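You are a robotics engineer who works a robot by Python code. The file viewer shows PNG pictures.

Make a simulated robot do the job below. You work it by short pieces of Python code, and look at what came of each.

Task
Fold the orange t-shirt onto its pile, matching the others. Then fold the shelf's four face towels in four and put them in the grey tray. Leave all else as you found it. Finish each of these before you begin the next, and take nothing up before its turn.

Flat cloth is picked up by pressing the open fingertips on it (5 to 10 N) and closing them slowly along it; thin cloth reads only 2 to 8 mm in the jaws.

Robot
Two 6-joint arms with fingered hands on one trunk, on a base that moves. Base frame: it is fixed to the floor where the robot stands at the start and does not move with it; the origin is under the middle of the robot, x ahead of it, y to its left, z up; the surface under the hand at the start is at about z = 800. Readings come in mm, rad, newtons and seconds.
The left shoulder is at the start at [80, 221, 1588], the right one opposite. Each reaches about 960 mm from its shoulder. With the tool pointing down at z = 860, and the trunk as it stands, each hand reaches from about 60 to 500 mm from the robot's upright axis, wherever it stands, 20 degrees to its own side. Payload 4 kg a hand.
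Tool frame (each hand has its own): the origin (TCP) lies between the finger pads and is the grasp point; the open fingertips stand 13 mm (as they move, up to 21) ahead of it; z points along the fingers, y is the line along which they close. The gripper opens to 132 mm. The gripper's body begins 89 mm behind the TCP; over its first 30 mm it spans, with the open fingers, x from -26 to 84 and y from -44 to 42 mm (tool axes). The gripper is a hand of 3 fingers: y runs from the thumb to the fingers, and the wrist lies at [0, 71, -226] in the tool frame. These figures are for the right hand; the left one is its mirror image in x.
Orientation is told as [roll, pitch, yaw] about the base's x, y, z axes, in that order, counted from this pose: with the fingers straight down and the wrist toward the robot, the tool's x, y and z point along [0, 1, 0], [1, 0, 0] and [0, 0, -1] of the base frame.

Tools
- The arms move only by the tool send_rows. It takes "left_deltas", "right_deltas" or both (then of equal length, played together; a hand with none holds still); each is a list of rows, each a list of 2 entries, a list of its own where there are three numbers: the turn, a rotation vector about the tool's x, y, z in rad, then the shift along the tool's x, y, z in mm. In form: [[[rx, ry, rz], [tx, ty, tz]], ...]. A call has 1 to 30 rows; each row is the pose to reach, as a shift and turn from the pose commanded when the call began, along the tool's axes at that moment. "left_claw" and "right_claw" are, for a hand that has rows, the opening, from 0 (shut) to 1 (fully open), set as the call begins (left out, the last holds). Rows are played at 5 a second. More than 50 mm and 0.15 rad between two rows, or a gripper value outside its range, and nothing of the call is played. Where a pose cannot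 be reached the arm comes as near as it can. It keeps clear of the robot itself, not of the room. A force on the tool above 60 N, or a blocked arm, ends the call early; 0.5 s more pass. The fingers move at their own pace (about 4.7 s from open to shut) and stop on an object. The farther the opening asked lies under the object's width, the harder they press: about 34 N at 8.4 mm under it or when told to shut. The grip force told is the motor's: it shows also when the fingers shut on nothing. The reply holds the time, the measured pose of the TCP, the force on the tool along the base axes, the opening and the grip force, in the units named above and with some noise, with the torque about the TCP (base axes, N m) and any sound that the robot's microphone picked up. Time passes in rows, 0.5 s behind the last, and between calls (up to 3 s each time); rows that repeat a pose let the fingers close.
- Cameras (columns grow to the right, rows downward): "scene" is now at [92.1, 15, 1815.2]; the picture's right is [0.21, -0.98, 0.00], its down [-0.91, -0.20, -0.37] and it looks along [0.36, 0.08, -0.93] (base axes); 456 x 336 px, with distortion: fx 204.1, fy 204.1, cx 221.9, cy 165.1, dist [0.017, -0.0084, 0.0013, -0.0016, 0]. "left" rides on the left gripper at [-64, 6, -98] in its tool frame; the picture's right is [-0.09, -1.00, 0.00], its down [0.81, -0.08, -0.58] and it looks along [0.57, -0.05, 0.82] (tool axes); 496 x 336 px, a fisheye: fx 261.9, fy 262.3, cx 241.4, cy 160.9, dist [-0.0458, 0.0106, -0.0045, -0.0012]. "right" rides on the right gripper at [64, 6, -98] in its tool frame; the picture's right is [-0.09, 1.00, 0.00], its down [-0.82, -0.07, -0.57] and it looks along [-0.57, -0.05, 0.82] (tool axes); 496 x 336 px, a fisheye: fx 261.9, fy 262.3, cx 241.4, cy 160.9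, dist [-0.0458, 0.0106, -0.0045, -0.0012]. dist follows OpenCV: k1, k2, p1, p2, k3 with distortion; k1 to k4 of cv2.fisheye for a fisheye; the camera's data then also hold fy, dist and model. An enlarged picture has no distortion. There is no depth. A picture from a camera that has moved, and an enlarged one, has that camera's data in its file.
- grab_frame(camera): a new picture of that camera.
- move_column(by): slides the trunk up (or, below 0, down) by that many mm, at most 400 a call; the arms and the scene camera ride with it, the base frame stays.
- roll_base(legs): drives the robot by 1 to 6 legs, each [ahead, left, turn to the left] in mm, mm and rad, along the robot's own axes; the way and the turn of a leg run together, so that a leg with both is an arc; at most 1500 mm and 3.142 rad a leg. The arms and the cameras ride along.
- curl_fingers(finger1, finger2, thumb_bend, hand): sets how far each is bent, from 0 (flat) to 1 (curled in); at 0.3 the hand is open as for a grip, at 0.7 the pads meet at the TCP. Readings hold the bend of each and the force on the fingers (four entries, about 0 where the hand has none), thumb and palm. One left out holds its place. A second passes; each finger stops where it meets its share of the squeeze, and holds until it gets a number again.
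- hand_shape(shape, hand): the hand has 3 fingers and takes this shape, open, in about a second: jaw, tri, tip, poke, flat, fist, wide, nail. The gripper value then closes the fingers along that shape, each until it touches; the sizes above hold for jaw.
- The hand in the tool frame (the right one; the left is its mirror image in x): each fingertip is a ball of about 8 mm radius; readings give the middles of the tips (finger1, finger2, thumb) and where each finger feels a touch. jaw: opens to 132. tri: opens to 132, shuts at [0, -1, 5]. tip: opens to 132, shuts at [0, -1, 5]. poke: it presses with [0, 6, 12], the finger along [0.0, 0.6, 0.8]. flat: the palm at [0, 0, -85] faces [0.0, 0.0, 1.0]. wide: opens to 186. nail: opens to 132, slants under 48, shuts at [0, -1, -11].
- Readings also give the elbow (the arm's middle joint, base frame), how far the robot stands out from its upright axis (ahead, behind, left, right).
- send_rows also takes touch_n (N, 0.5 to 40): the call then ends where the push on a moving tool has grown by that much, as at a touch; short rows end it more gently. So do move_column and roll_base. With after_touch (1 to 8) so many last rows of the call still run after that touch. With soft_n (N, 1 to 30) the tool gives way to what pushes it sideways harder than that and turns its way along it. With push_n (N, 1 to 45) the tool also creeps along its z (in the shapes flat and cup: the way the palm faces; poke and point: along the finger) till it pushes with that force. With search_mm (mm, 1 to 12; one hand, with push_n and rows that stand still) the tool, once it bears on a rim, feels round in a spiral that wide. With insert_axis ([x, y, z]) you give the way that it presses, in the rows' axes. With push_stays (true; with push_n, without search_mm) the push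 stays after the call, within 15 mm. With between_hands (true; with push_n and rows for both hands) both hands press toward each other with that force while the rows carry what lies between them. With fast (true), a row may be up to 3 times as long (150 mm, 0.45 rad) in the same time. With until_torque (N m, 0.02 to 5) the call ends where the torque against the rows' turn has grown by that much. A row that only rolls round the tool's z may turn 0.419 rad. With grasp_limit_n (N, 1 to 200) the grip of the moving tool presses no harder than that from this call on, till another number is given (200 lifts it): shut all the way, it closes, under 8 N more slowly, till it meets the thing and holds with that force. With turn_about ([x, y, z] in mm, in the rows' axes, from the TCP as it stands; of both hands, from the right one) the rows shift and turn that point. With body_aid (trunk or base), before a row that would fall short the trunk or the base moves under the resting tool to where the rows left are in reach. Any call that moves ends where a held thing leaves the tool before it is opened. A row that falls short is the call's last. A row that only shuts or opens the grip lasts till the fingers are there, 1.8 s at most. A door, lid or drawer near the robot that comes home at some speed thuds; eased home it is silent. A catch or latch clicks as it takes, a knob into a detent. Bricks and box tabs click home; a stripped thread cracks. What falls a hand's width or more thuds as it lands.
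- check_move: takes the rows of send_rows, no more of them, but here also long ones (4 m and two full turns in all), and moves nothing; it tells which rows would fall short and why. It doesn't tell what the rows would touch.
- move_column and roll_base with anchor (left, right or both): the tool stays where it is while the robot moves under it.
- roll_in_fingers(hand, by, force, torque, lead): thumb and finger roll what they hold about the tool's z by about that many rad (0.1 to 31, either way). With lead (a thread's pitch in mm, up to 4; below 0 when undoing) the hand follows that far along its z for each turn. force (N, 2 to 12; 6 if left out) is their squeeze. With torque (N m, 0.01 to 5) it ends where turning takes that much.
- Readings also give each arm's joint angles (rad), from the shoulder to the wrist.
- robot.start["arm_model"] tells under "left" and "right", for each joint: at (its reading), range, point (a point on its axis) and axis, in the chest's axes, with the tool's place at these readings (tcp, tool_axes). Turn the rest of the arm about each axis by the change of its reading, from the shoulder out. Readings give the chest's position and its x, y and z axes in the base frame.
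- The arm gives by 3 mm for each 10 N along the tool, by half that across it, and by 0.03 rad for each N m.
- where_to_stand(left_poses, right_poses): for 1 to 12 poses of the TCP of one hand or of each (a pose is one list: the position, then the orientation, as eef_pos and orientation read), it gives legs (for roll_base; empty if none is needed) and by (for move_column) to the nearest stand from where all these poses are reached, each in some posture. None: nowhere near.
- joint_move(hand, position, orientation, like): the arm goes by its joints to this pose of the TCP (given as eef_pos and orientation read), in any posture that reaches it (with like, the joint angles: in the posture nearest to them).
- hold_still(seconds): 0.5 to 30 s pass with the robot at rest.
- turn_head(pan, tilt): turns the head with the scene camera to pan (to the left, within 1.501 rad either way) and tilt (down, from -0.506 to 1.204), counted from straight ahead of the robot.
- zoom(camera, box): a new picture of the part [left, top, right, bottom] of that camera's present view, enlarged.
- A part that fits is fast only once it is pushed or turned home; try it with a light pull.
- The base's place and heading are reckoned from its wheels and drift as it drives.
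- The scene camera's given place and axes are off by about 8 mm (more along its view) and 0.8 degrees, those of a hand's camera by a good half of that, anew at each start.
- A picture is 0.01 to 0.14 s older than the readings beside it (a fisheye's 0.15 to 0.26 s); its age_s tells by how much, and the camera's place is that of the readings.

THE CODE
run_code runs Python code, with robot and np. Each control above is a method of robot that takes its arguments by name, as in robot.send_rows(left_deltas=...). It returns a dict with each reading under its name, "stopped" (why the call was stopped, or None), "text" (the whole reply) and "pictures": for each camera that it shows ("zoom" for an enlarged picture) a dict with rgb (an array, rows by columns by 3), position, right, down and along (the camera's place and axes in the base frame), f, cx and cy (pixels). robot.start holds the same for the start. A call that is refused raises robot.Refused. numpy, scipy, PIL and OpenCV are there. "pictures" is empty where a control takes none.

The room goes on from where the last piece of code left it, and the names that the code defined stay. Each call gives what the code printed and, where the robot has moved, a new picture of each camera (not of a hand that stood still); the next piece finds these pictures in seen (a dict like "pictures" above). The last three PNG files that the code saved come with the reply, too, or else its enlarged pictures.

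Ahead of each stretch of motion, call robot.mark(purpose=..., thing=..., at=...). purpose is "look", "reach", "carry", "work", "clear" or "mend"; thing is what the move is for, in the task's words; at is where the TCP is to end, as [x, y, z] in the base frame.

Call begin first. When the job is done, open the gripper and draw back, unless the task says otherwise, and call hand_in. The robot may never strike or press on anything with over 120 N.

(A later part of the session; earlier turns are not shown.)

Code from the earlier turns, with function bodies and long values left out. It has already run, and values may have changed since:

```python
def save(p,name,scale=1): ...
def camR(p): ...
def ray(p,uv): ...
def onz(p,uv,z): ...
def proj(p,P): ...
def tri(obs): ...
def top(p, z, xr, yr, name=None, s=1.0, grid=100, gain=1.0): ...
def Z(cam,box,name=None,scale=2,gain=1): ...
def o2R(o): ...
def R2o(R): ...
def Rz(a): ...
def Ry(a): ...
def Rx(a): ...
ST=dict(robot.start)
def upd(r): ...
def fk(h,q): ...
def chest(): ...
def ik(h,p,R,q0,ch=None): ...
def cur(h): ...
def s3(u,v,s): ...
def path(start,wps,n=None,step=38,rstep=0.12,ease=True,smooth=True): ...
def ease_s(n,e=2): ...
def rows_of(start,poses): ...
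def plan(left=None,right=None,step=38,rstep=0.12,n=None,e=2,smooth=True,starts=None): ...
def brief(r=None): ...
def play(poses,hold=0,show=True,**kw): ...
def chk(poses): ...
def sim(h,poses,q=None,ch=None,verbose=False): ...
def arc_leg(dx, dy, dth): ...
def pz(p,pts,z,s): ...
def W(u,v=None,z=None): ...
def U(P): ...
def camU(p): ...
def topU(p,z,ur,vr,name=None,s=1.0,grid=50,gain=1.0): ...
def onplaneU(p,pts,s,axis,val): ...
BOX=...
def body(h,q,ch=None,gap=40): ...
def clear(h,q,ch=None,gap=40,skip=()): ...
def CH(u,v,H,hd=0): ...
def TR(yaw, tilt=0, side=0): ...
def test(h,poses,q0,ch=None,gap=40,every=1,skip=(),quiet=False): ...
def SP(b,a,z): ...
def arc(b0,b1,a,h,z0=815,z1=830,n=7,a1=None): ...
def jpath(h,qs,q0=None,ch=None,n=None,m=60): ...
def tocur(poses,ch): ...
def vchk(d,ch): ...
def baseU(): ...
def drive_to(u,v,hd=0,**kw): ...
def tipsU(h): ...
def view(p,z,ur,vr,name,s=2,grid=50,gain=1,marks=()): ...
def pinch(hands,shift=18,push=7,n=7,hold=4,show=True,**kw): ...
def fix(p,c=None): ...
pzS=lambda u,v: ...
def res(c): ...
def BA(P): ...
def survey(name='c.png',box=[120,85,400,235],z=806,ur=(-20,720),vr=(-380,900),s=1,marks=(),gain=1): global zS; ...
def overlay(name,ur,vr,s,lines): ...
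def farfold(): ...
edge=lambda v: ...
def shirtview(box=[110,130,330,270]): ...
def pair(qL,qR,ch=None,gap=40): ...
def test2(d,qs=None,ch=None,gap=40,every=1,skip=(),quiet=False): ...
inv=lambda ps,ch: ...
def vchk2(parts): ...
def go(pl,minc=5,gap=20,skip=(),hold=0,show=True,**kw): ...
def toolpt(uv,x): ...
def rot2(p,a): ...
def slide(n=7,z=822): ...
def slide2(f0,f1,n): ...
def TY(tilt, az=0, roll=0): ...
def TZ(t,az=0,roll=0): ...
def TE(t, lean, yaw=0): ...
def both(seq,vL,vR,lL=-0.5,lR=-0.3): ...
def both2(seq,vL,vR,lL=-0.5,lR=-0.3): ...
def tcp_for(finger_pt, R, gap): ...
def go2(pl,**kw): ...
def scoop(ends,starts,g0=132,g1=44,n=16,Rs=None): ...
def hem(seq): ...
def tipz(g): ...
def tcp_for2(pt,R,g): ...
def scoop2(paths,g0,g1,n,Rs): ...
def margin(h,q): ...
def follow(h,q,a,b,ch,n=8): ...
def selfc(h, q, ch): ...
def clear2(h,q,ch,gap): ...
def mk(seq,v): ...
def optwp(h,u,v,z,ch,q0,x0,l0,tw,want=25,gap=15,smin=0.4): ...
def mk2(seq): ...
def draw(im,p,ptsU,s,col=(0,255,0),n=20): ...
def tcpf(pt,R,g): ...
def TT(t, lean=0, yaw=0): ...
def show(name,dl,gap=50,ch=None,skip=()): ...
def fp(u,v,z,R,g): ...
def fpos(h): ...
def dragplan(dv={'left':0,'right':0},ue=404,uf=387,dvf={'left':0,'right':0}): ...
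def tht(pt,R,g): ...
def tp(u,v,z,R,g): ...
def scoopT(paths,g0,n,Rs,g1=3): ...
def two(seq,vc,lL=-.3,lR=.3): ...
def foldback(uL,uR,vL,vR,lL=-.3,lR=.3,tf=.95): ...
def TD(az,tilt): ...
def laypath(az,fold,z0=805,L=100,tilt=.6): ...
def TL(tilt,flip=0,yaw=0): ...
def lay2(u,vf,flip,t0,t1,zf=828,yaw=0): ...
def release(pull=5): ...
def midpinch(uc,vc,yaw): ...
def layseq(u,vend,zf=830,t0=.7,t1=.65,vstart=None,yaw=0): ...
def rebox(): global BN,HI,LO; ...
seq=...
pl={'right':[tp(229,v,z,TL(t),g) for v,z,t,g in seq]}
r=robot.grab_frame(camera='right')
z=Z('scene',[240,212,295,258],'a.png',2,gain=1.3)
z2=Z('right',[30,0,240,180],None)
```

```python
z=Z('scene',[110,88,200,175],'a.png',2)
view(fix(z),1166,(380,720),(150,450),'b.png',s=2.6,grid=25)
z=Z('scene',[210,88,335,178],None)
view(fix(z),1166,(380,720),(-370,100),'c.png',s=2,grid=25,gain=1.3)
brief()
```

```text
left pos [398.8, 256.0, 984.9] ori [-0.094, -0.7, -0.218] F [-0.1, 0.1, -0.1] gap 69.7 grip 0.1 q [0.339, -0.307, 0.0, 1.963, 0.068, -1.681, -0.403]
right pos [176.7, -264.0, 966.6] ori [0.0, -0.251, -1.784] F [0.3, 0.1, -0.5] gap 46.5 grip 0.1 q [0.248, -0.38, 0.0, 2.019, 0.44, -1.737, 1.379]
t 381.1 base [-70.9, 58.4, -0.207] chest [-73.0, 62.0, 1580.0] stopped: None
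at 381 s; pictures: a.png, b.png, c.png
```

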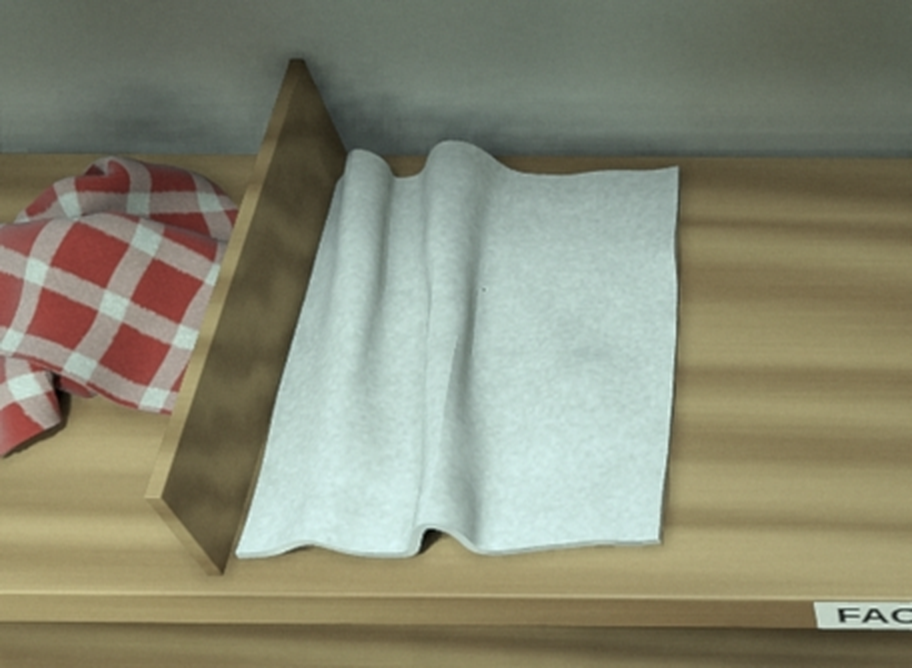

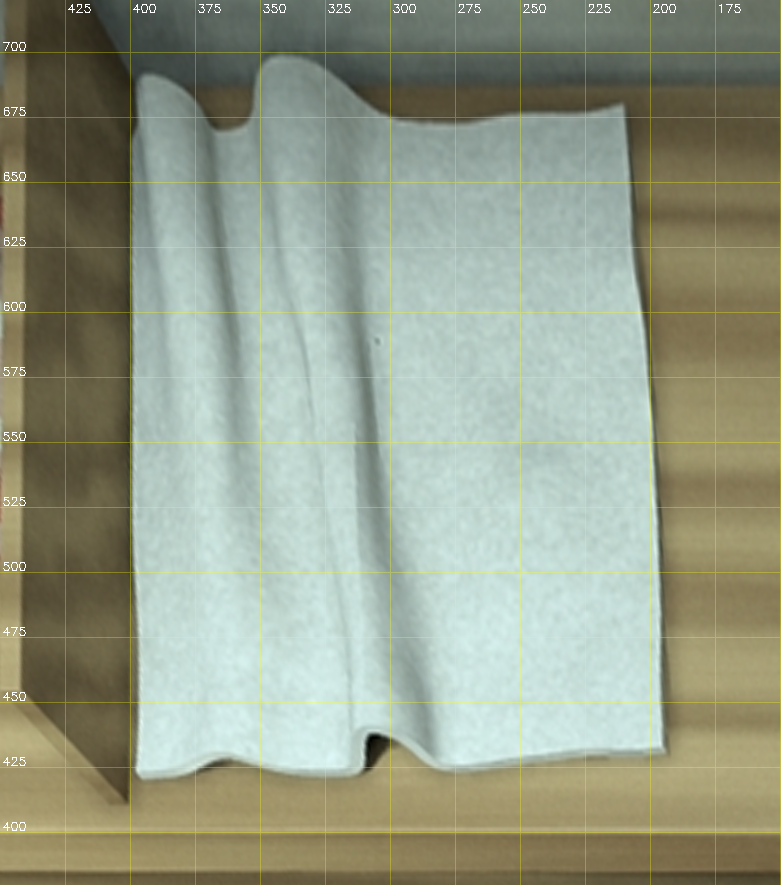

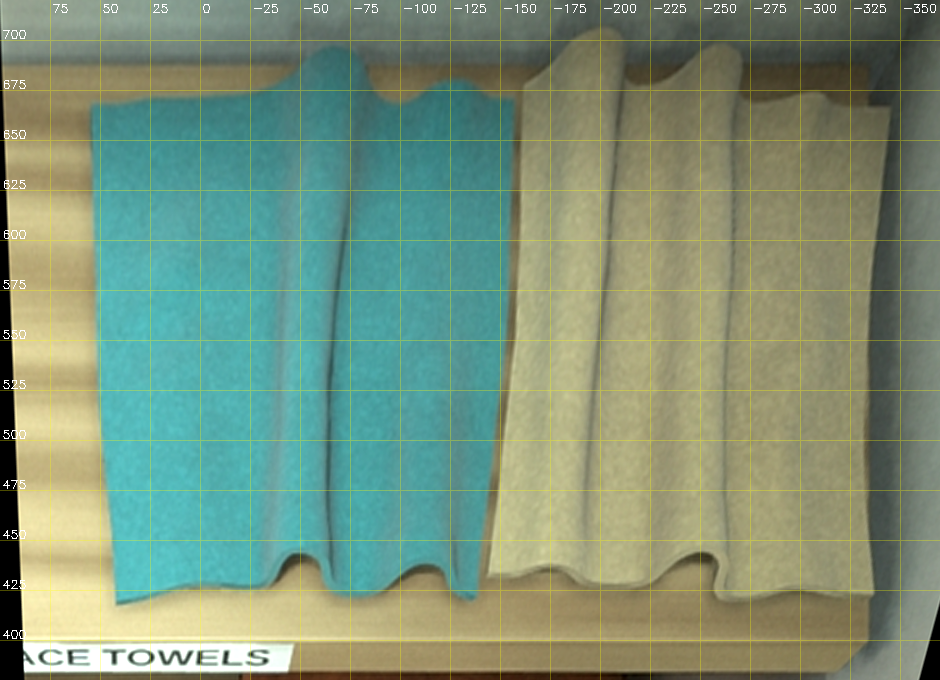

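```python
b=baseU(); print(b)
qR=np.array(ST['right_joint angles']); qL=np.array(ST['left_joint angles'])
def wipe(u,yaw=0,vend=-195): 
    return [(W(u,v,z),TL(t,0,yaw)) for v,z,t in ((30,1005,0),(0,950,0),(-30,937,0),(-70,922,0),(-115,886,.02),(-160,852,.04),(vend,835,.06))]
for H in (1580,1640,1700):
    ch=CH(b[0],b[1],H,0)
    print('H',H)
    test('right',wipe(102),qR,ch,gap=10,every=2)
    r=robot.check_move(right_deltas=rows_of(cur('right'),tocur(wipe(102),ch)))
    print('\n'.join(l[:260] for l in r['text'].split('\n') if 'fingertips' not in l))
```

```text
[-81.72711616  41.92908876   0.008     ]
H 1580
   [ 102.   30. 1005.] [-0.92 -0.57  2.21  0.45 -1.1   2.4 ] err 0.0 (-37, 'upper', 'right')
   [102. -30. 937.] [-0.64 -0.65  2.05  0.64 -1.03  1.98] err 0.0 (-21, 'upper', 'right')
   [ 102. -115.  886.] [ 0.01 -0.67  1.9   0.7  -1.31  1.35] err 0.0 (34, 'fing', 'trayL')
   [ 102. -195.  835.] [ 0.6  -0.56  1.7   0.51 -1.54  0.85] err 0.0 (25, 'wrist', 'right')
right max err 0.0 worst (-37, 'upper', 'right') max jump 0.37
right hand would fall short: row 6, 7 (row 6: the arm would meet the robot's body; short by 21.0 mm and 0.0 rad; no clear posture reaches the last pose from here; it does with the base 100.0 mm ahead and 0.0 to the left; it does with the tool turned by [0.14, 
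H 1640
   [ 102.   30. 1005.] [-0.92 -0.55  2.02  0.5  -0.95  2.31] err 0.0 (-31, 'upper', 'right')
   [102. -30. 937.] [-0.64 -0.6   1.84  0.71 -0.91  1.87] err 0.0 (-10, 'upper', 'right')
   [ 102. -115.  886.] [ 0.01 -0.59  1.67  0.74 -1.2   1.24] err 0.0 (34, 'fing', 'trayL')
   [ 102. -195.  835.] [ 0.6  -0.46  1.44  0.52 -1.4   0.77] err 0.0 (26, 'wrist', 'right')
right max err 0.0 worst (-31, 'upper', 'right') max jump 0.37
right hand would fall short: row 6, 7 (row 6: the arm would meet the robot's body; short by 15.0 mm and 0.0 rad; no clear posture reaches the last pose from here; it does with the base 100.0 mm ahead and 0.0 to the left; it does with the tool turned by [0.262,
H 1700
   [ 102.   30. 1005.] [-0.92 -0.5   1.82  0.56 -0.81  2.21] err 0.0 (-19, 'upper', 'right')
   [102. -30. 937.] [-0.64 -0.52  1.6   0.8  -0.8   1.72] err 0.0 (6, 'upper', 'right')
   [ 102. -115.  886.] [ 0.01 -0.49  1.41  0.79 -1.08  1.12] err 0.0 (34, 'fing', 'trayL')
   [ 102. -195.  835.] [ 0.6  -0.33  1.12  0.55 -1.23  0.67] err 0.0 (29, 'wrist', 'right')
right max err 0.0 worst (-19, 'upper', 'right') max jump 0.37
every row is in reach
at 381 s; pictures: scene
```

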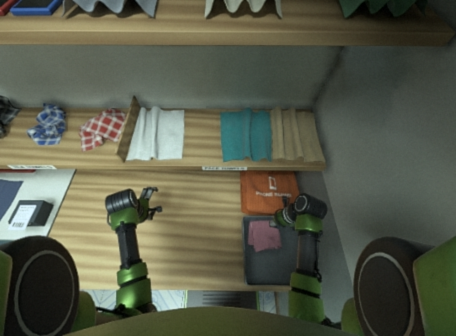

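```python
def wipe(u,yaw=0,vend=-195,du=0): 
    return [(W(u+du*k,v,z),TL(t,0,yaw)) for v,z,t,k in ((20,1005,0,2.5),(0,952,0,1),(-30,937,0,.45),(-70,922,0,.1),(-115,886,.02,0),(-160,852,.04,0),(vend,835,.06,0))]
for H,du in ((1700,25),(1730,25),(1750,15)):
    ch=CH(b[0],b[1],H,0)
    print('H',H)
    test('right',wipe(102,du=du),qR,ch,gap=10,every=1)
    r=robot.check_move(right_deltas=rows_of(cur('right'),tocur(wipe(102,du=du),ch)))
    print('\n'.join(l[:260] for l in r['text'].split('\n') if 'fingertips' not in l))
lL,lR=-.05,.33
d=dict(left=[fp(u,371,z,TT(t,lL),70) for u,z,t in ((360,1195,1.3),(458,1195,1.35),(458,1171,1.35),(404,1171,1.55),(386,1175,1.65))],
       right=[fp(u,219,z,TT(t,lR),70) for u,z,t in ((360,1195,1.3),(462,1195,1.35),(462,1171,1.35),(404,1171,1.55),(385,1175,1.65))])
q=test2(d,gap=70,skip=())
vchk2([(d,None)]);
```

```text
H 1700
   [ 165.   20. 1005.] [-0.66 -0.41  1.76  0.65 -0.99  1.96] err 0.0 (28, 'upper', 'right')
   [127.   0. 952.] [-0.7  -0.45  1.62  0.74 -0.83  1.85] err 0.0 (15, 'upper', 'right')
   [113. -30. 937.] [-0.6  -0.5   1.59  0.8  -0.84  1.69] err 0.0 (16, 'upper', 'right')
   [105. -70. 922.] [-0.35 -0.53  1.56  0.84 -0.95  1.44] err 0.0 (42, 'fing', 'trayL')
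   [ 102. -115.  886.] [ 0.01 -0.49  1.41  0.79 -1.08  1.12] err 0.0 (34, 'fing', 'trayL')
   [ 102. -160.  852.] [ 0.38 -0.4   1.23  0.66 -1.19  0.83] err 0.0 (47, 'fing', 'trayN')
   [ 102. -195.  835.] [ 0.6  -0.33  1.12  0.55 -1.23  0.67] err 0.0 (29, 'wrist', 'right')
right max err 0.0 worst (15, 'upper', 'right') max jump 0.37
every row is in reach
H 1730
   [ 165.   20. 1005.] [-0.66 -0.38  1.65  0.69 -0.93  1.9 ] err 0.0 (35, 'upper', 'right')
   [127.   0. 952.] [-0.7  -0.41  1.49  0.79 -0.76  1.77] err 0.0 (24, 'upper', 'right')
   [113. -30. 937.] [-0.6  -0.45  1.46  0.86 -0.78  1.61] err 0.0 (25, 'upper', 'right')
   [105. -70. 922.] [-0.35 -0.48  1.42  0.89 -0.89  1.36] err 0.0 (42, 'fing', 'trayL')
   [ 102. -115.  886.] [ 0.01 -0.43  1.25  0.83 -1.02  1.04] err 0.0 (34, 'fing', 'trayL')
   [ 102. -160.  852.] [ 0.38 -0.32  1.04  0.69 -1.11  0.76] err 0.0 (47, 'fing', 'trayN')
   [ 102. -195.  835.] [ 0.6  -0.24  0.91  0.57 -1.13  0.6 ] err 0.0 (30, 'wrist', 'right')
right max err 0.0 worst (24, 'upper', 'right') max jump 0.37
every row is in reach
H 1750
   [ 140.   20. 1005.] [-0.74 -0.4   1.6   0.71 -0.82  1.91] err 0.0 (23, 'upper', 'right')
   [117.  -0. 952.] [-0.74 -0.39  1.41  0.84 -0.69  1.73] err 0.0 (25, 'upper', 'right')
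   [109. -30. 937.] [-0.62 -0.42  1.37  0.91 -0.73  1.55] err 0.0 (29, 'upper', 'right')
   [104. -70. 922.] [-0.35 -0.44  1.32  0.93 -0.85  1.3 ] err 0.0 (42, 'fing', 'trayL')
   [ 102. -115.  886.] [ 0.01 -0.38  1.13  0.86 -0.98  0.98] err 0.0 (34, 'fing', 'trayL')
   [ 102. -160.  852.] [ 0.38 -0.26  0.89  0.72 -1.04  0.7 ] err 0.0 (47, 'fing', 'trayN')
   [ 102. -195.  835.] [ 0.6  -0.16  0.72  0.6  -1.05  0.54] err 0.0 (32, 'wrist', 'right')
right max err 0.0 worst (23, 'upper', 'right') max jump 0.37
every row is in reach
 l [ 344  371 1155] [ 0.65 -0.5   2.33  0.39 -1.37 -0.69] e0 (35, 'fing', 'div') r [ 344  217 1155] [-1.09 -0.04  1.94 -0.37 -1.4   0.78] e0 (41, 'fing', 'shelf') (23, 'cam', 'cam')
 l [ 444  371 1154] [ 0.44 -0.27  2.14  0.31 -1.29 -0.49] e0 (2, 'fing', 'shelf') r [ 448  217 1154] [-0.88  0.1   1.75 -0.3  -1.26  0.59] e0 (2, 'fing', 'shelf') (23, 'cam', 'cam')
 l [ 444  371 1130] [ 0.44 -0.28  2.07  0.32 -1.22 -0.51] e0 (2, 'fing', 'shelf') r [ 448  217 1130] [-0.88  0.09  1.69 -0.31 -1.19  0.62] e0 (2, 'fing', 'shelf') (23, 'cam', 'cam')
 l [ 398  371 1128] [ 0.56 -0.44  2.06  0.57 -0.95 -0.79] e0 (2, 'fing', 'shelf') r [ 398  217 1128] [-1.02 -0.02  1.7  -0.59 -1.04  0.84] e0 (2, 'fing', 'shelf') (23, 'cam', 'cam')
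 l [ 384  371 1132] [ 0.62 -0.48  2.03  0.73 -0.86 -0.97] e0 (11, 'fing', 'shelf') r [ 384  217 1132] [-1.07 -0.05  1.67 -0.74 -0.99  0.95] e0 (10, 'fing', 'shelf') (23, 'cam', 'cam')
max err 0.0 jump 0.29 {'left': (2, 'fing', 'shelf'), 'right': (2, 'fing', 'shelf'), 'pair': (23, 'cam', 'cam')}
left hand would fall short: row 1, 5 (row 1: the arm would meet the robot's body; short by 71.0 mm and 0.244 rad; the last pose is in reach with the trunk moved by -200.0 mm; with body_aid the robot looks for a place from which the rows are in reach)
at 381 s; pictures: scene
```

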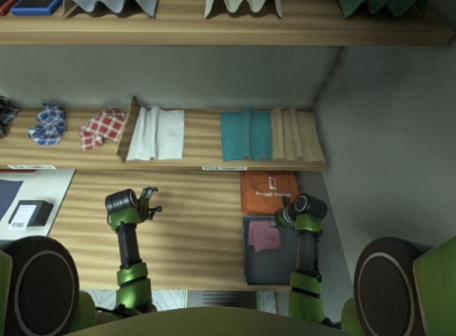

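```python
def shelfseq(vL,vR,lL,lR,uL,uR,dv,ufL=386,ufR=385,lL2=None,lR2=None):
    lL2=lL if lL2 is None else lL2; lR2=lR if lR2 is None else lR2
    o={}
    for h,v,l,l2,u0,uf in(('left',vL,lL,lL2,uL,ufL),('right',vR,lR,lR2,uR,ufR)):
        o[h]=[fp(u0+(uf-u0)*s,v+dv*s,1171+dz,TT(1.35+.3*s,l+(l2-l)*s),70) for s,dz in ((0,0),(.25,0),(.5,0),(.75,0),(1,4))]
    return o
ap=dict(left=[fp(u,v,z,TT(t,l),70) for u,v,z,t,l in ((372,320,1100,1.05,-.05),(376,322,1170,1.25,-.05),(392,332,1198,1.33,-.05),(430,360,1198,1.35,-.05),(458,371,1195,1.35,-.05))],
        right=[fp(u,v,z,TT(t,l),70) for u,v,z,t,l in ((340,50,1090,1.0,.3),(366,140,1170,1.25,.33),(392,172,1198,1.33,.33),(432,205,1198,1.35,.33),(462,219,1195,1.35,.33))])
dg=shelfseq(371,219,-.05,.33,458,462,-50)
Rs={'left':TT(1.35,-.05),'right':TT(1.35,.33)}
sc={h:[tp(u,v,z,TT(t,l),g) for u,z,t,g in ((395,1106,1.65,53),(389,1122,1.55,36),(379,1140,1.45,20),(371,1157,1.35,3))] for h,v,l in(('left',321,-.05),('right',169,.33))}
po=two([(333,1158,1.18,152)],235,-.1,.33); po2=two([(302,1112,.95,174)],205,-.2,.3); po3=two([(272,1058,.72,186)],160)
al={h:ap[h]+dg[h]+sc[h]+po[h]+po2[h]+po3[h] for h in('left','right')}
for H in (1580,):
    ch=CH(b[0],b[1],H,0)
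    q=test2(al,ch=ch,gap=50,skip=('shelf',))
    vchk2([(al,ch)]);
```

```text
l [ 346  320 1065] [ 0.35 -0.49  2.19  0.16 -1.39 -0.4 ] e0 (95, 'fing', 'div') r [ 313   49 1056] [-0.75 -0.39  2.11 -0.02 -1.36  0.52] e0 (25, 'upper', 'right') (141, 'cam', 'cam')
 l [ 358  322 1131] [ 0.4  -0.53  2.3   0.25 -1.28 -0.46] e0 (61, 'fing', 'div') r [ 348  138 1131] [-0.96 -0.21  2.06 -0.26 -1.34  0.67] e0 (66, 'upper', 'right') (55, 'cam', 'cam')
 l [ 377  332 1157] [ 0.43 -0.49  2.31  0.3  -1.26 -0.48] e0 (46, 'fing', 'div') r [ 377  170 1157] [-0.97 -0.1   2.   -0.33 -1.34  0.66] e0 (97, 'upper', 'right') (31, 'cam', 'cam')
 l [ 416  360 1157] [ 0.47 -0.36  2.21  0.33 -1.29 -0.52] e0 (16, 'fing', 'div') r [ 418  203 1157] [-0.94  0.03  1.85 -0.33 -1.29  0.63] e0 (97, 'upper', 'right') (26, 'cam', 'cam')
 l [ 444  371 1154] [ 0.46 -0.28  2.14  0.32 -1.3  -0.5 ] e0 (4, 'fing', 'div') r [ 448  217 1154] [-0.9   0.1   1.75 -0.31 -1.26  0.6 ] e0 (97, 'upper', 'right') (23, 'cam', 'cam')
 l [ 444  371 1130] [ 0.46 -0.29  2.08  0.33 -1.23 -0.53] e0 (4, 'fing', 'div') r [ 448  217 1130] [-0.9   0.09  1.69 -0.31 -1.19  0.63] e0 (97, 'upper', 'right') (23, 'cam', 'cam')
 l [ 429  359 1129] [ 0.46 -0.36  2.09  0.38 -1.1  -0.57] e0 (17, 'fing', 'div') r [ 432  205 1129] [-0.93  0.02  1.72 -0.4  -1.12  0.67] e0 (97, 'upper', 'right') (23, 'cam', 'cam')
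 l [ 414  346 1128] [ 0.45 -0.44  2.09  0.44 -0.97 -0.62] e0 (31, 'fing', 'div') r [ 416  192 1128] [-0.96 -0.04  1.75 -0.49 -1.06  0.73] e0 (97, 'upper', 'right') (23, 'cam', 'cam')
 l [ 399  334 1128] [ 0.44 -0.5   2.08  0.51 -0.83 -0.69] e0 (44, 'fing', 'div') r [ 400  180 1128] [-0.99 -0.1   1.76 -0.59 -0.99  0.81] e0 (97, 'upper', 'right') (23, 'cam', 'cam')
 l [ 384  321 1132] [ 0.42 -0.56  2.07  0.6  -0.71 -0.77] e0 (58, 'fing', 'div') r [ 384  167 1132] [-1.02 -0.16  1.78 -0.71 -0.95  0.89] e0 (80, 'upper', 'right') (23, 'cam', 'cam')
 l [ 388  321 1141] [ 0.41 -0.55  2.09  0.57 -0.73 -0.73] e0 (57, 'fing', 'div') r [ 388  168 1141] [-1.01 -0.15  1.8  -0.69 -0.96  0.86] e0 (82, 'upper', 'right') (23, 'cam', 'cam')
 l [ 386  321 1149] [ 0.41 -0.55  2.18  0.44 -0.89 -0.6 ] e0 (57, 'fing', 'div') r [ 386  168 1149] [-1.   -0.14  1.88 -0.55 -1.08  0.77] e0 (84, 'upper', 'right') (23, 'cam', 'cam')
 l [ 377  321 1159] [ 0.4  -0.55  2.27  0.36 -1.06 -0.52] e0 (58, 'fing', 'div') r [ 378  168 1159] [-1.   -0.13  1.97 -0.44 -1.21  0.71] e0 (87, 'upper', 'right') (23, 'cam', 'cam')
 l [ 369  321 1168] [ 0.4  -0.53  2.35  0.29 -1.24 -0.46] e0 (59, 'fing', 'div') r [ 370  168 1168] [-0.99 -0.12  2.03 -0.35 -1.35  0.67] e0 (93, 'upper', 'right') (23, 'cam', 'cam')
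 l [ 333  311 1158] [ 0.43 -0.55  2.43  0.27 -1.47 -0.49] e0 (82, 'fing', 'div') r [ 333  159 1158] [-1.01 -0.14  2.12 -0.23 -1.52  0.69] e0 (85, 'upper', 'right') (26, 'cam', 'cam')
 l [ 302  292 1112] [ 0.42 -0.52  2.38  0.24 -1.7  -0.52] e0 (115, 'fing', 'div') r [ 302  118 1112] [-0.93 -0.22  2.16 -0.04 -1.62  0.7 ] e0 (62, 'upper', 'right') (55, 'cam', 'cam')
 l [ 272  253 1058] [ 0.3  -0.5   2.28  0.23 -1.84 -0.44] e0 (173, 'fing', 'div') r [ 272   67 1058] [-0.77 -0.31  2.15  0.17 -1.68  0.6 ] e0 (42, 'upper', 'right') (78, 'cam', 'cam')
max err 0.0 jump 0.25 {'left': (4, 'fing', 'div'), 'right': (25, 'upper', 'right'), 'pair': (23, 'cam', 'cam')}
left hand would fall short: row 1, 2, 3, 4, 5, 6, 7, 8, 9, 10, 11, 12, 13, 14, 15, 16, 17 (row 1: the arm would meet the robot's body; short by 14.0 mm and 0.07 rad; another posture of the arm reaches the last pose; with body_aid the robot looks for a place fr
at 381 s; pictures: scene
```

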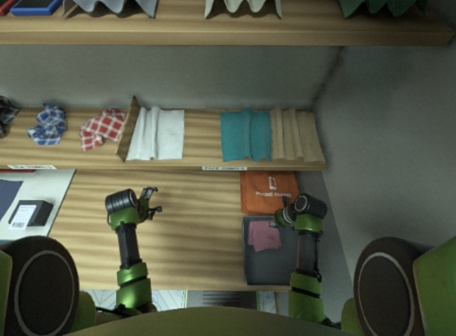

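```python
print([k for k in ST.keys()])
print({k:ST[k] for k in ST if 'stand' in k or 'out' in k})
r=robot.grab_frame(camera='left'); save(r['pictures']['left'],'a.png',2)
z=Z('scene',[0,250,456,336],'b.png',2,gain=1.3)
z=Z('right',[60,220,330,336],'c.png',2,gain=1.5)
print(U(np.array([0,0,0.])))
```

```text
['stopped', 'text', 'time', 'left_eef_pos', 'left_orientation', 'left_wrist_force', 'left_wrist_torque', 'left_finger_gap', 'left_grip_force', 'left_shape', 'left_bend', 'left_finger forces', 'left_fingertips', 'left_joint angles', 'left_elbow', 'right_eef_pos', 'right_orientation', 'right_wrist_force', 'right_wrist_torque', 'right_finger_gap', 'right_grip_force', 'right_shape', 'right_bend', 'right_finger forces', 'right_fingertips', 'right_joint angles', 'right_elbow', 'trunk travel left (down, up)', 'robot x, y, heading', 'stands out', 'chest position', 'chest axes', 'head pan, tilt', 'pictures', 'arm_model', "left joints allow a turn about the tool's z of", "right joints allow a turn about the tool's z of", 'left_mean force', 'right_mean force', 'stopped in row 14 (right hand)', 'stopped in row 6 (left hand)', 'taken', 'stopped in row 4 (left hand)']
{'stands out': [470.0, 290.0, 360.0, 340.0], "left joints allow a turn about the tool's z of": [2.443, -2.618], "right joints allow a turn about the tool's z of": [1.396, -0.349]}
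[0. 0. 0.]
at 381 s; pictures: a.png, b.png, c.png
```

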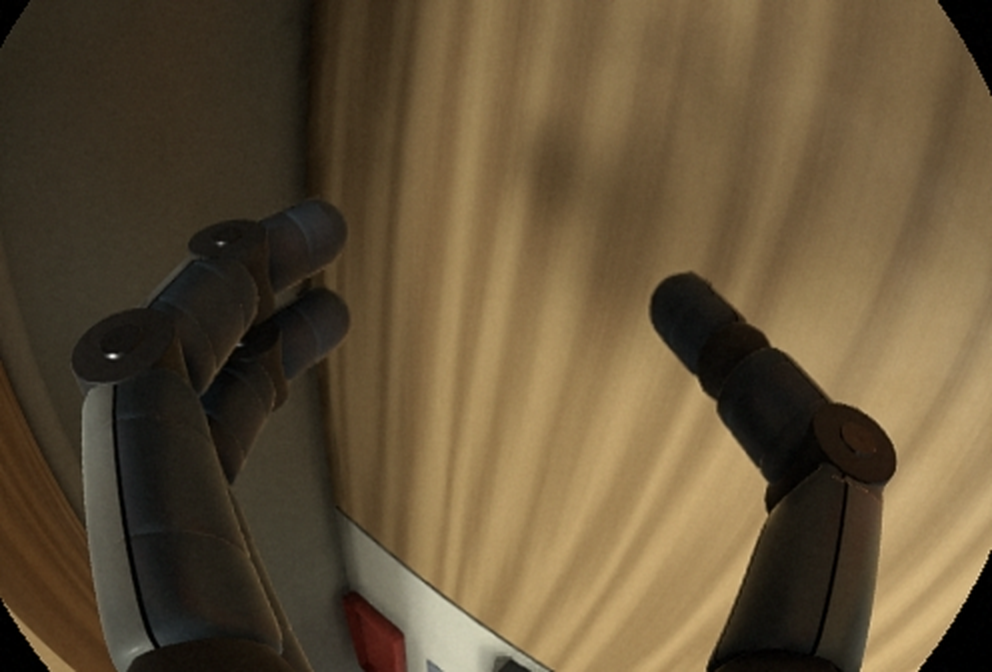

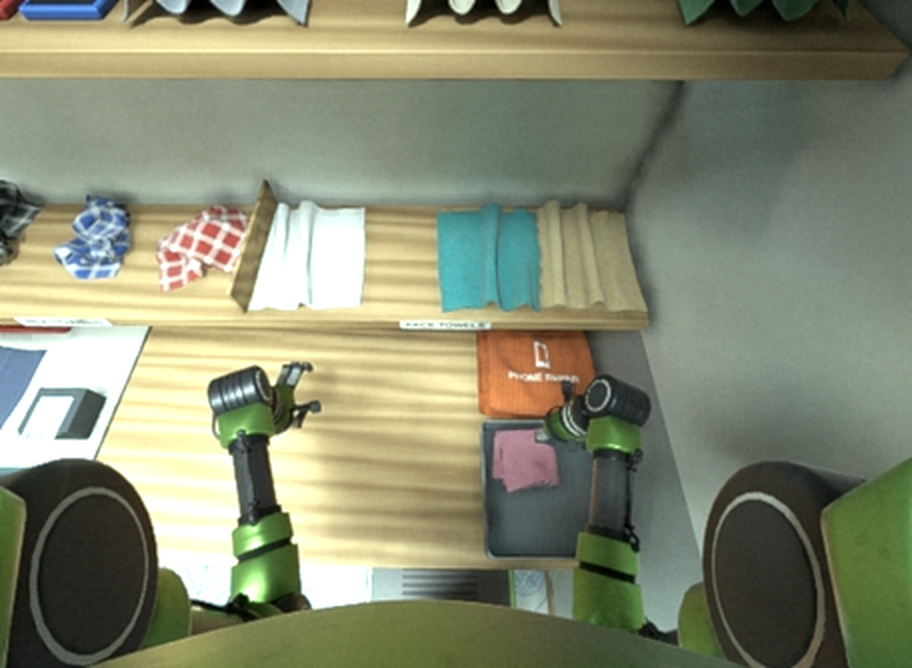

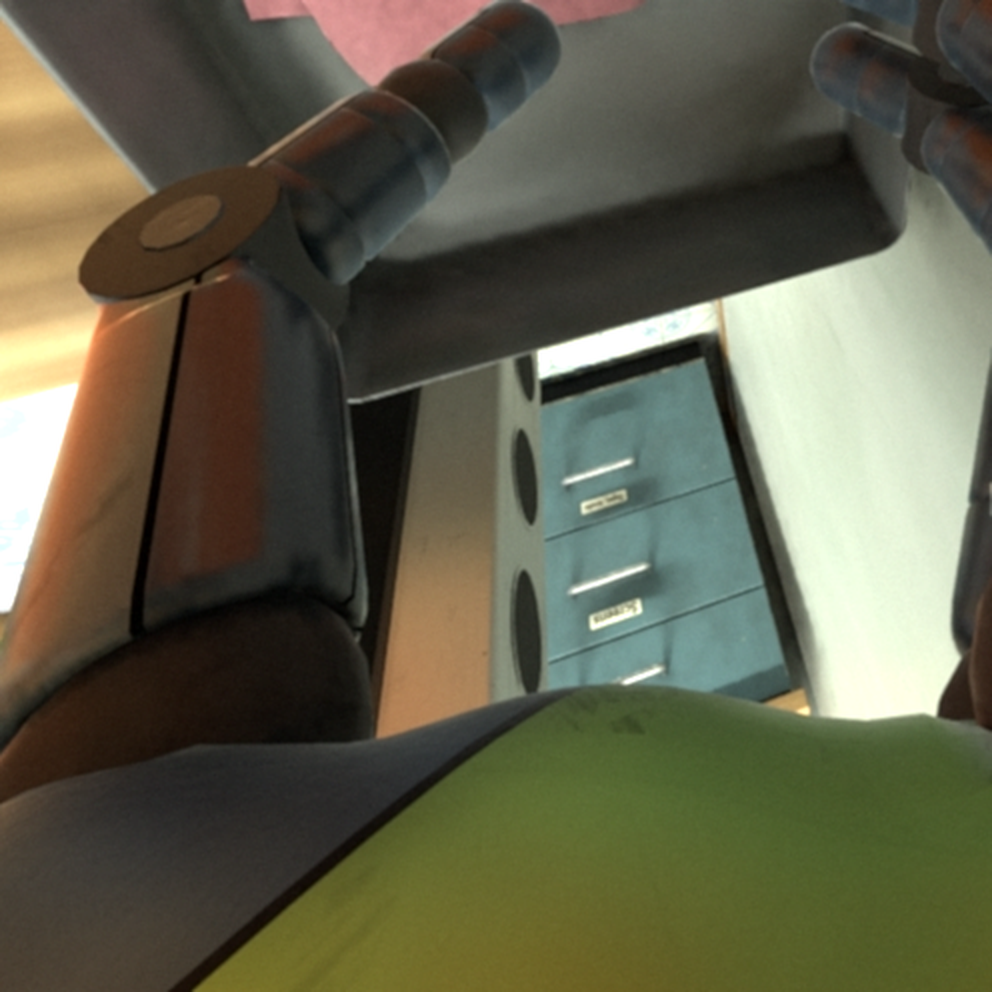

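```python
for k,v in list(globals().items()):
    if isinstance(v,tuple) and len(v)==2 and isinstance(v[0],np.ndarray) and v[0].shape==(3,) and v[0][2]>1300: print(k,U(v[0]).round())
    if isinstance(v,dict) and 'position' in v and 'rgb' in v and v['position'][2]>1500: print('pic',k,U(np.array(v['position'])).round(),np.round(v['along'],2))
    if isinstance(v,dict) and 'robot x, y, heading' in v: print('r',k,v['robot x, y, heading'])
print(ST['trunk travel left (down, up)'])
import glob,os
print(sorted(glob.glob('*.png'),key=os.path.getmtime)[:60])
```

```text
pic zs [  87.   34. 1815.] [ 0.36  0.08 -0.93]
pic S1 [  97.  -29. 1828.] [ 0.39 -0.37 -0.84]
r ST [-70.9, 58.4, -0.207]
pic S0 [  87.   34. 1815.] [ 0.36  0.08 -0.93]
pic S2 [ -85.  381. 1825.] [ 0.48 -0.12 -0.87]
pic zA [ -85.  381. 1825.] [ 0.48 -0.12 -0.87]
pic zB [ -85.  381. 1825.] [ 0.48 -0.12 -0.87]
pic zC [ -85.  381. 1825.] [ 0.48 -0.12 -0.87]
ch [ -82.   42. 1580.]
chA [ -90.   20. 1480.]
chB [ -85.   43. 1410.]
ch1 [-130.  280. 1407.]
ch2 [-130.  670. 1407.]
ch3 [-235.  700. 1407.]
ch4 [-560.  693. 1407.]
ch5 [ -80.   60. 1340.]
ch6 [ -80.   60. 1580.]
pic zt [  31.   43. 1661.] [ 0.49 -0.1  -0.87]
pic tA [  31.   43. 1661.] [ 0.49 -0.1  -0.87]
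pic tB [  31.   43. 1661.] [ 0.49 -0.1  -0.87]
chT [ -85.   45. 1579.]
pic sc2 [  32.   43. 1811.] [ 0.49 -0.1  -0.87]
pic s1 [  31.   44. 1811.] [ 0.49 -0.1  -0.87]
[-833.0, 7.0]
['s0.png', 'z1.png', 't0.png', 't2.png', 't1.png', 'z2.png', 'a.png', 'b.png', 'c.png']
at 381 s; pictures: none, as the robot has not moved
```

```python
ap=dict(left=[fp(u,v,z,TT(t,l),70) for u,v,z,t,l in ((372,400,1100,1.05,-.08),(376,376,1170,1.25,-.05),(392,368,1198,1.33,-.05),(430,370,1198,1.35,-.05),(458,371,1195,1.35,-.05))],
        right=[fp(u,v,z,TT(t,l),70) for u,v,z,t,l in ((340,130,1090,1.0,.3),(366,195,1170,1.25,.33),(392,213,1198,1.33,.33),(432,218,1198,1.35,.33),(462,219,1195,1.35,.33))])
dg=shelfseq(371,219,-.05,.33,458,462,-8)
sc={h:[tp(u,v,z,TT(t,l),g) for u,z,t,g in ((395,1106,1.65,53),(389,1122,1.55,36),(379,1140,1.45,20),(371,1157,1.35,3))] for h,v,l in(('left',363,-.05),('right',211,.33))}
po=two([(333,1158,1.18,152)],282,-.12,.33); po2=two([(302,1112,.95,174)],274,-.22,.3); po3=two([(272,1058,.72,186),(276,1043,.72,190),(320,998,.72,192),(392,922,.72,192),(330,880,.85,192),(290,824,.95,192)],266)
al={h:ap[h]+dg[h]+sc[h]+po[h]+po2[h]+po3[h] for h in('left','right')}
ch=CH(b[0],170,1580,0)
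q=test2(al,ch=ch,gap=50,skip=('shelf',))
vchk2([(al,ch)]);
def wipe(u,vend=-195,du=0,ts=(-.4,-.4,-.33,-.2,0,.15,.28)): 
    return [(W(u+du*k,v,z),TL(t,0,0)) for (v,z,k),t in zip(((20,1005,2.5),(0,952,1),(-30,937,.45),(-70,922,.1),(-115,886,0),(-160,852,0),(vend,835,0)),ts)]
ch=CH(b[0],42,1580,0)
ws=wipe(102,du=10)+[tp(102,v,z,TL(t),g) for v,z,t,g in ((-196,841,.38,26),(-222,842,.52,42),(-235,858,.58,46),(-224,912,.55,46))]
test('right',ws,qR,ch,gap=10,every=1)
r=robot.check_move(right_deltas=rows_of(cur('right'),tocur(ws,ch)))
print('\n'.join(l[:260] for l in r['text'].split('\n') if 'fingertips' not in l))
```

```text
l [ 346  400 1065] [ 0.15 -0.51  2.2   0.12 -1.35 -0.22] e0 (72, 'fing', 'div') r [ 313  129 1056] [-0.58 -0.47  2.16  0.04 -1.34  0.35] e0 (151, 'upper', 'right') (144, 'cam', 'cam')
 l [ 358  376 1131] [-0.01 -0.58  2.33  0.04 -1.2  -0.04] e0 (21, 'fing', 'div') r [ 348  193 1131] [-0.79 -0.36  2.19 -0.18 -1.28  0.51] e0 (157, 'upper', 'right') (54, 'cam', 'cam')
 l [ 377  368 1157] [-0.05 -0.55  2.34  0.01 -1.16  0.01] e0 (12, 'fing', 'div') r [ 377  211 1157] [-0.78 -0.28  2.16 -0.22 -1.27  0.49] e0 (166, 'fing', 'div') (26, 'cam', 'cam')
 l [ 416  370 1157] [-0.04 -0.44  2.27  0.02 -1.18 -0.01] e0 (6, 'fing', 'div') r [ 418  216 1157] [-0.71 -0.2   2.08 -0.19 -1.24  0.41] e0 (156, 'cam', 'div') (23, 'cam', 'cam')
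 l [ 444  371 1154] [-0.03 -0.36  2.2   0.02 -1.19 -0.02] e0 (4, 'fing', 'div') r [ 448  217 1154] [-0.65 -0.13  2.01 -0.15 -1.23  0.35] e0 (142, 'cam', 'div') (23, 'cam', 'cam')
 l [ 444  371 1130] [-0.03 -0.37  2.14  0.02 -1.12 -0.02] e0 (4, 'fing', 'div') r [ 448  217 1130] [-0.65 -0.14  1.95 -0.16 -1.16  0.37] e0 (142, 'cam', 'div') (23, 'cam', 'cam')
 l [ 429  369 1129] [-0.04 -0.44  2.14  0.01 -0.98 -0.01] e0 (6, 'fing', 'div') r [ 432  215 1129] [-0.69 -0.2   1.96 -0.24 -1.06  0.43] e0 (152, 'cam', 'div') (23, 'cam', 'cam')
 l [ 414  367 1128] [-0.06 -0.5   2.12 -0.   -0.83  0.01] e0 (10, 'fing', 'div') r [ 416  213 1128] [-0.74 -0.26  1.95 -0.34 -0.96  0.51] e0 (163, 'cam', 'div') (23, 'cam', 'cam')
 l [ 399  365 1128] [-0.07 -0.55  2.1  -0.03 -0.68  0.04] e0 (12, 'fing', 'div') r [ 400  211 1128] [-0.79 -0.3   1.94 -0.46 -0.88  0.61] e0 (165, 'fing', 'div') (23, 'cam', 'cam')
 l [ 384  363 1132] [-0.09 -0.6   2.09 -0.07 -0.54  0.09] e0 (18, 'fing', 'div') r [ 384  209 1132] [-0.84 -0.34  1.94 -0.6  -0.82  0.73] e0 (159, 'upper', 'right') (23, 'cam', 'cam')
 l [ 388  363 1141] [-0.09 -0.59  2.11 -0.07 -0.57  0.08] e0 (16, 'fing', 'div') r [ 388  210 1141] [-0.83 -0.33  1.96 -0.57 -0.83  0.7 ] e0 (162, 'upper', 'right') (23, 'cam', 'cam')
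 l [ 386  363 1149] [-0.09 -0.59  2.2  -0.04 -0.76  0.06] e0 (16, 'fing', 'div') r [ 386  210 1149] [-0.82 -0.33  2.04 -0.43 -0.97  0.6 ] e0 (164, 'upper', 'right') (23, 'cam', 'cam')
 l [ 377  363 1159] [-0.09 -0.59  2.3  -0.03 -0.96  0.05] e0 (19, 'fing', 'div') r [ 378  210 1159] [-0.81 -0.32  2.13 -0.33 -1.12  0.54] e0 (166, 'upper', 'right') (23, 'cam', 'cam')
 l [ 369  363 1168] [-0.09 -0.57  2.38 -0.02 -1.15  0.04] e0 (21, 'fing', 'div') r [ 370  210 1168] [-0.81 -0.3   2.2  -0.25 -1.28  0.5 ] e0 (169, 'fing', 'div') (23, 'cam', 'cam')
 l [ 333  358 1158] [-0.03 -0.61  2.46  0.08 -1.37 -0.07] e0 (49, 'fing', 'div') r [ 333  206 1158] [-0.84 -0.32  2.27 -0.15 -1.46  0.54] e0 (165, 'upper', 'right') (28, 'cam', 'cam')
 l [ 302  361 1112] [ 0.12 -0.57  2.41  0.2  -1.62 -0.26] e0 (75, 'fing', 'div') r [ 302  187 1112] [-0.79 -0.35  2.26  0.   -1.6   0.57] e0 (161, 'upper', 'right') (57, 'cam', 'cam')
 l [ 272  359 1058] [ 0.19 -0.52  2.29  0.23 -1.81 -0.34] e0 (126, 'fing', 'div') r [ 272  173 1058] [-0.7  -0.36  2.19  0.18 -1.68  0.54] e0 (164, 'upper', 'right') (78, 'cam', 'cam')
 l [ 276  361 1043] [ 0.2  -0.51  2.24  0.23 -1.77 -0.35] e0 (131, 'fing', 'div') r [ 276  171 1043] [-0.69 -0.36  2.14  0.18 -1.64  0.52] e0 (165, 'upper', 'right') (82, 'cam', 'cam')
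 l [320 362 998] [ 0.17 -0.38  2.03  0.23 -1.68 -0.34] e0 (120, 'flange', 'div') r [320 170 998] [-0.58 -0.27  1.94  0.19 -1.55  0.4 ] e0 (191, 'upper', 'right') (84, 'cam', 'cam')
 l [392 362 922] [ 0.13 -0.17  1.63  0.23 -1.5  -0.34] e0 (54, 'wrist', 'div') r [392 170 922] [-0.47 -0.08  1.55  0.21 -1.37  0.24] e0 (162, 'flange', 'table') (84, 'cam', 'cam')
 l [330 362 880] [ 0.18 -0.35  1.61  0.27 -1.19 -0.48] e0 (110, 'flange', 'table') r [330 170 880] [-0.62 -0.23  1.52  0.13 -1.06  0.36] e0 (110, 'flange', 'table') (84, 'cam', 'cam')
 l [290 362 824] [ 0.24 -0.39  1.4   0.36 -0.88 -0.67] e0 (45, 'flange', 'table') r [290 170 824] [-0.77 -0.25  1.31  0.01 -0.74  0.54] e0 (45, 'flange', 'table') (84, 'cam', 'cam')
max err 0.0 jump 0.4 {'left': (4, 'fing', 'div'), 'right': (45, 'flange', 'table'), 'pair': (23, 'cam', 'cam')}
every row is in reach
   [ 127.   20. 1005.] [-0.35 -0.65  2.12  1.1  -1.22  1.64] err 0.0 (31, 'upper', 'right')
   [112.   0. 952.] [-0.23 -0.66  1.96  1.15 -1.25  1.42] err 0.0 (52, 'upper', 'right')
   [107. -30. 937.] [-0.09 -0.68  1.95  1.06 -1.34  1.36] err 0.0 (54, 'fing', 'trayL')
   [103. -70. 922.] [ 0.04 -0.69  1.96  0.91 -1.41  1.31] err 0.0 (43, 'fing', 'trayL')
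   [ 102. -115.  886.] [ 0.05 -0.67  1.9   0.72 -1.34  1.31] err 0.0 (34, 'fing', 'trayL')
   [ 102. -160.  852.] [ 0.15 -0.64  1.8   0.56 -1.3   1.23] err 0.0 (47, 'fing', 'trayN')
   [ 102. -195.  835.] [ 0.19 -0.61  1.74  0.43 -1.25  1.21] err 0.0 (47, 'fing', 'trayN')
   [ 102. -215.  853.] [ 0.16 -0.64  1.81  0.33 -1.24  1.29] err 0.0 (47, 'fing', 'trayN')
   [ 102. -246.  860.] [ 0.14 -0.64  1.82  0.19 -1.21  1.36] err 0.0 (47, 'fing', 'trayN')
   [ 102. -260.  879.] [ 0.14 -0.66  1.88  0.12 -1.24  1.39] err 0.0 (49, 'fing', 'trayR')
   [ 102. -249.  932.] [ 0.11 -0.72  2.07  0.15 -1.37  1.43] err 0.0 (69, 'fing', 'right')
right max err 0.0 worst (31, 'upper', 'right') max jump 0.21
every row is in reach
at 381 s; pictures: scene
```

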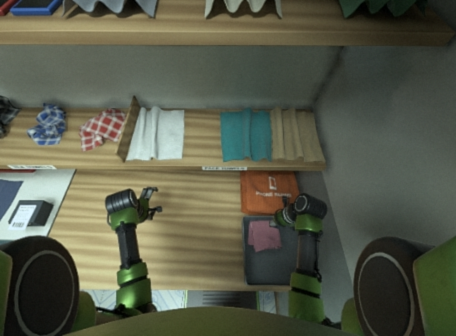

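```python
TOW='white face towel'
robot.mark(purpose='reach',thing=TOW,at=list(W(448,217,1154)))
r=upd(robot.roll_base(legs=[[1,128,0]])); brief(r); print(baseU())
z=Z('scene',[150,88,240,175],'a.png',2)
view(fix(z),1166,(380,720),(150,450),'b.png',s=2.6,grid=25)
```

```text
left pos [427.6, 382.7, 984.2] ori [-0.098, -0.7, -0.218] F [0.1, 0.2, 0.1] gap 69.7 grip 0.0 q [0.34, -0.307, 0.0, 1.963, 0.068, -1.681, -0.403]
right pos [204.1, -136.4, 967.4] ori [0.0, -0.253, -1.787] F [0.4, 0.3, -0.1] gap 46.5 grip 0.1 q [0.248, -0.382, 0.0, 2.021, 0.44, -1.737, 1.381]
t 383.0 base [-46.7, 190.4, -0.214] chest [-44.5, 191.2, 1579.9] stopped: None
[-86.24614796 176.05298056   0.001     ]
at 383 s; pictures: scene, right, left, a.png, b.png
```

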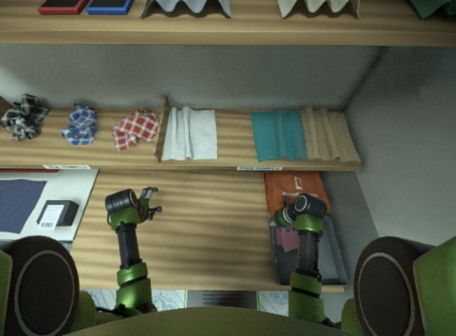

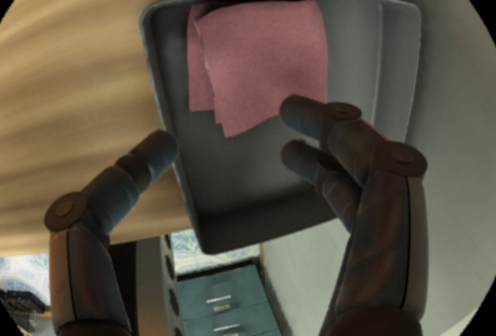

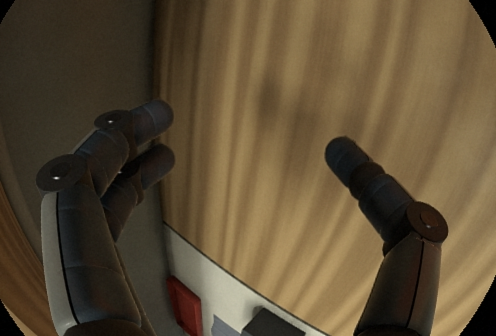

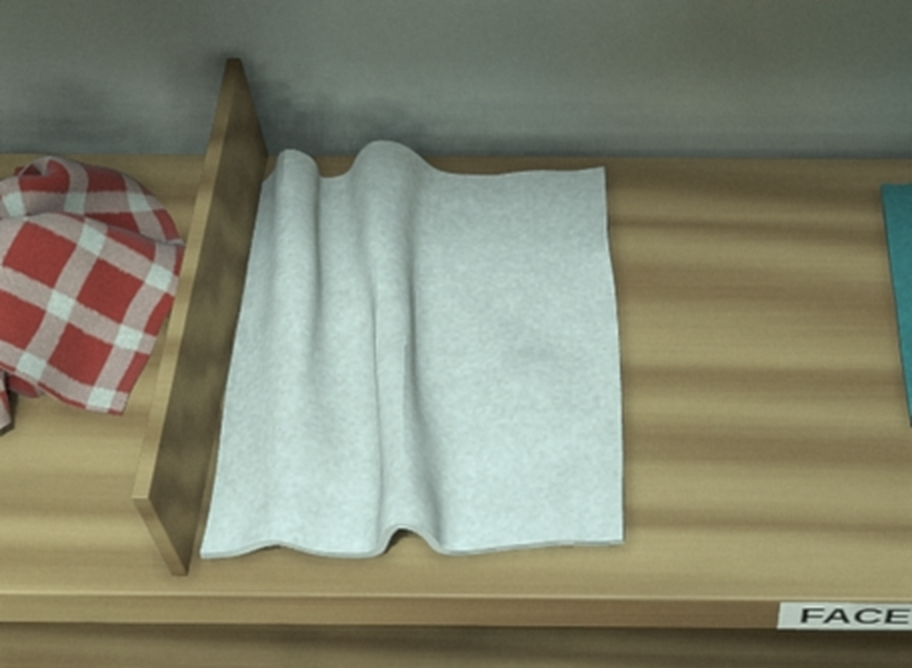

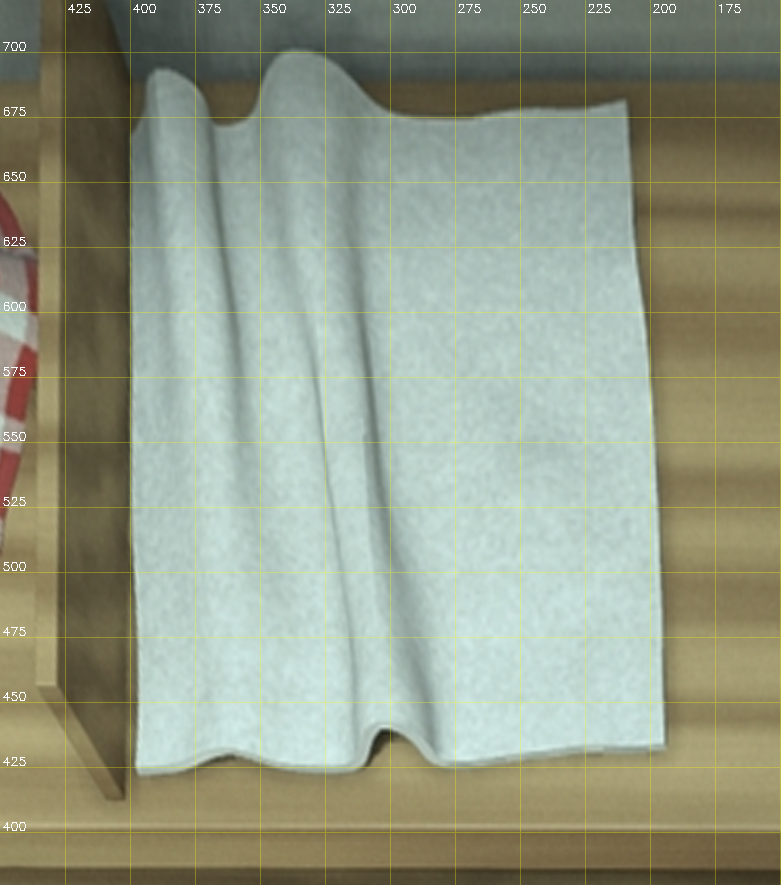

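```python
BOX['div']=([404,401,1165],[700,414,1246])
ap=dict(left=[fp(u,v,z,TT(t,l),70) for u,v,z,t,l in ((364,405,1100,1.05,-.08),(372,374,1170,1.25,-.05),(392,366,1198,1.33,-.05),(430,368,1198,1.35,-.05),(460,370,1194,1.35,-.05))],
        right=[fp(u,v,z,TT(t,l),70) for u,v,z,t,l in ((335,110,1095,1.0,.3),(364,190,1172,1.25,.33),(392,213,1198,1.33,.33),(432,218,1198,1.35,.33),(463,219,1194,1.35,.33))])
pl=plan(**ap,step=42,rstep=.13)
print(len(pl['left']))
q=test2(pl,gap=70,every=3)
```

```text
23
 l [336 462 987] [ 0.34 -0.31  1.97  0.07 -1.67 -0.4 ] e0 (90, 'fing', 'shelf') r [229 -89 967] [ 0.23 -0.39  2.02  0.43 -1.73  1.35] e0 (76, 'fing', 'trayL') (268, 'upper', 'upper')
 l [ 334  441 1012] [ 0.28 -0.4   2.07  0.1  -1.57 -0.35] e0 (79, 'fing', 'shelf') r [232 -78 971] [ 0.16 -0.48  2.09  0.37 -1.65  1.08] e0 (77, 'fing', 'trayL') (266, 'upper', 'upper')
 l [ 336  420 1042] [ 0.21 -0.48  2.16  0.12 -1.44 -0.27] e0 (56, 'fing', 'shelf') r [243 -48 983] [ 0.01 -0.55  2.14  0.3  -1.53  0.84] e0 (90, 'fing', 'trayL') (288, 'upper', 'upper')
 l [ 340  400 1075] [ 0.11 -0.54  2.24  0.1  -1.32 -0.18] e0 (30, 'fing', 'shelf') r [ 260   -5 1002] [-0.18 -0.59  2.17  0.23 -1.42  0.67] e0 (117, 'fing', 'trayL') (245, 'cam', 'cam')
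 l [ 348  382 1114] [-0.01 -0.57  2.31  0.04 -1.24 -0.04] e0 (22, 'fing', 'shelf') r [ 282   47 1028] [-0.35 -0.58  2.19  0.15 -1.35  0.49] e0 (101, 'fing', 'shelf') (186, 'cam', 'cam')
 l [ 366  368 1151] [-0.1  -0.56  2.35 -0.02 -1.19  0.05] e0 (22, 'fing', 'div') r [ 306  105 1059] [-0.46 -0.52  2.2   0.09 -1.34  0.26] e0 (65, 'fing', 'shelf') (144, 'cam', 'cam')
 l [ 404  367 1157] [-0.09 -0.46  2.29 -0.01 -1.18  0.04] e0 (6, 'fing', 'shelf') r [ 345  187 1132] [-0.75 -0.39  2.21 -0.15 -1.27  0.47] e0 (25, 'fing', 'shelf') (71, 'cam', 'cam')
 l [ 441  370 1154] [-0.07 -0.35  2.2   0.   -1.2   0.02] e0 (2, 'fing', 'shelf') r [ 436  217 1155] [-0.65 -0.17  2.04 -0.15 -1.23  0.36] e0 (1, 'fing', 'shelf') (23, 'cam', 'cam')
 l [ 446  370 1153] [-0.06 -0.34  2.19  0.   -1.2   0.01] e0 (3, 'fing', 'shelf') r [ 449  217 1153] [-0.62 -0.14  2.01 -0.14 -1.22  0.33] e0 (3, 'fing', 'shelf') (22, 'cam', 'cam')
max err 0.0 jump 0.12 {'left': (1, 'fing', 'shelf'), 'right': (1, 'fing', 'shelf'), 'pair': (22, 'cam', 'cam')}
at 383 s; pictures: none, as the robot has not moved
```

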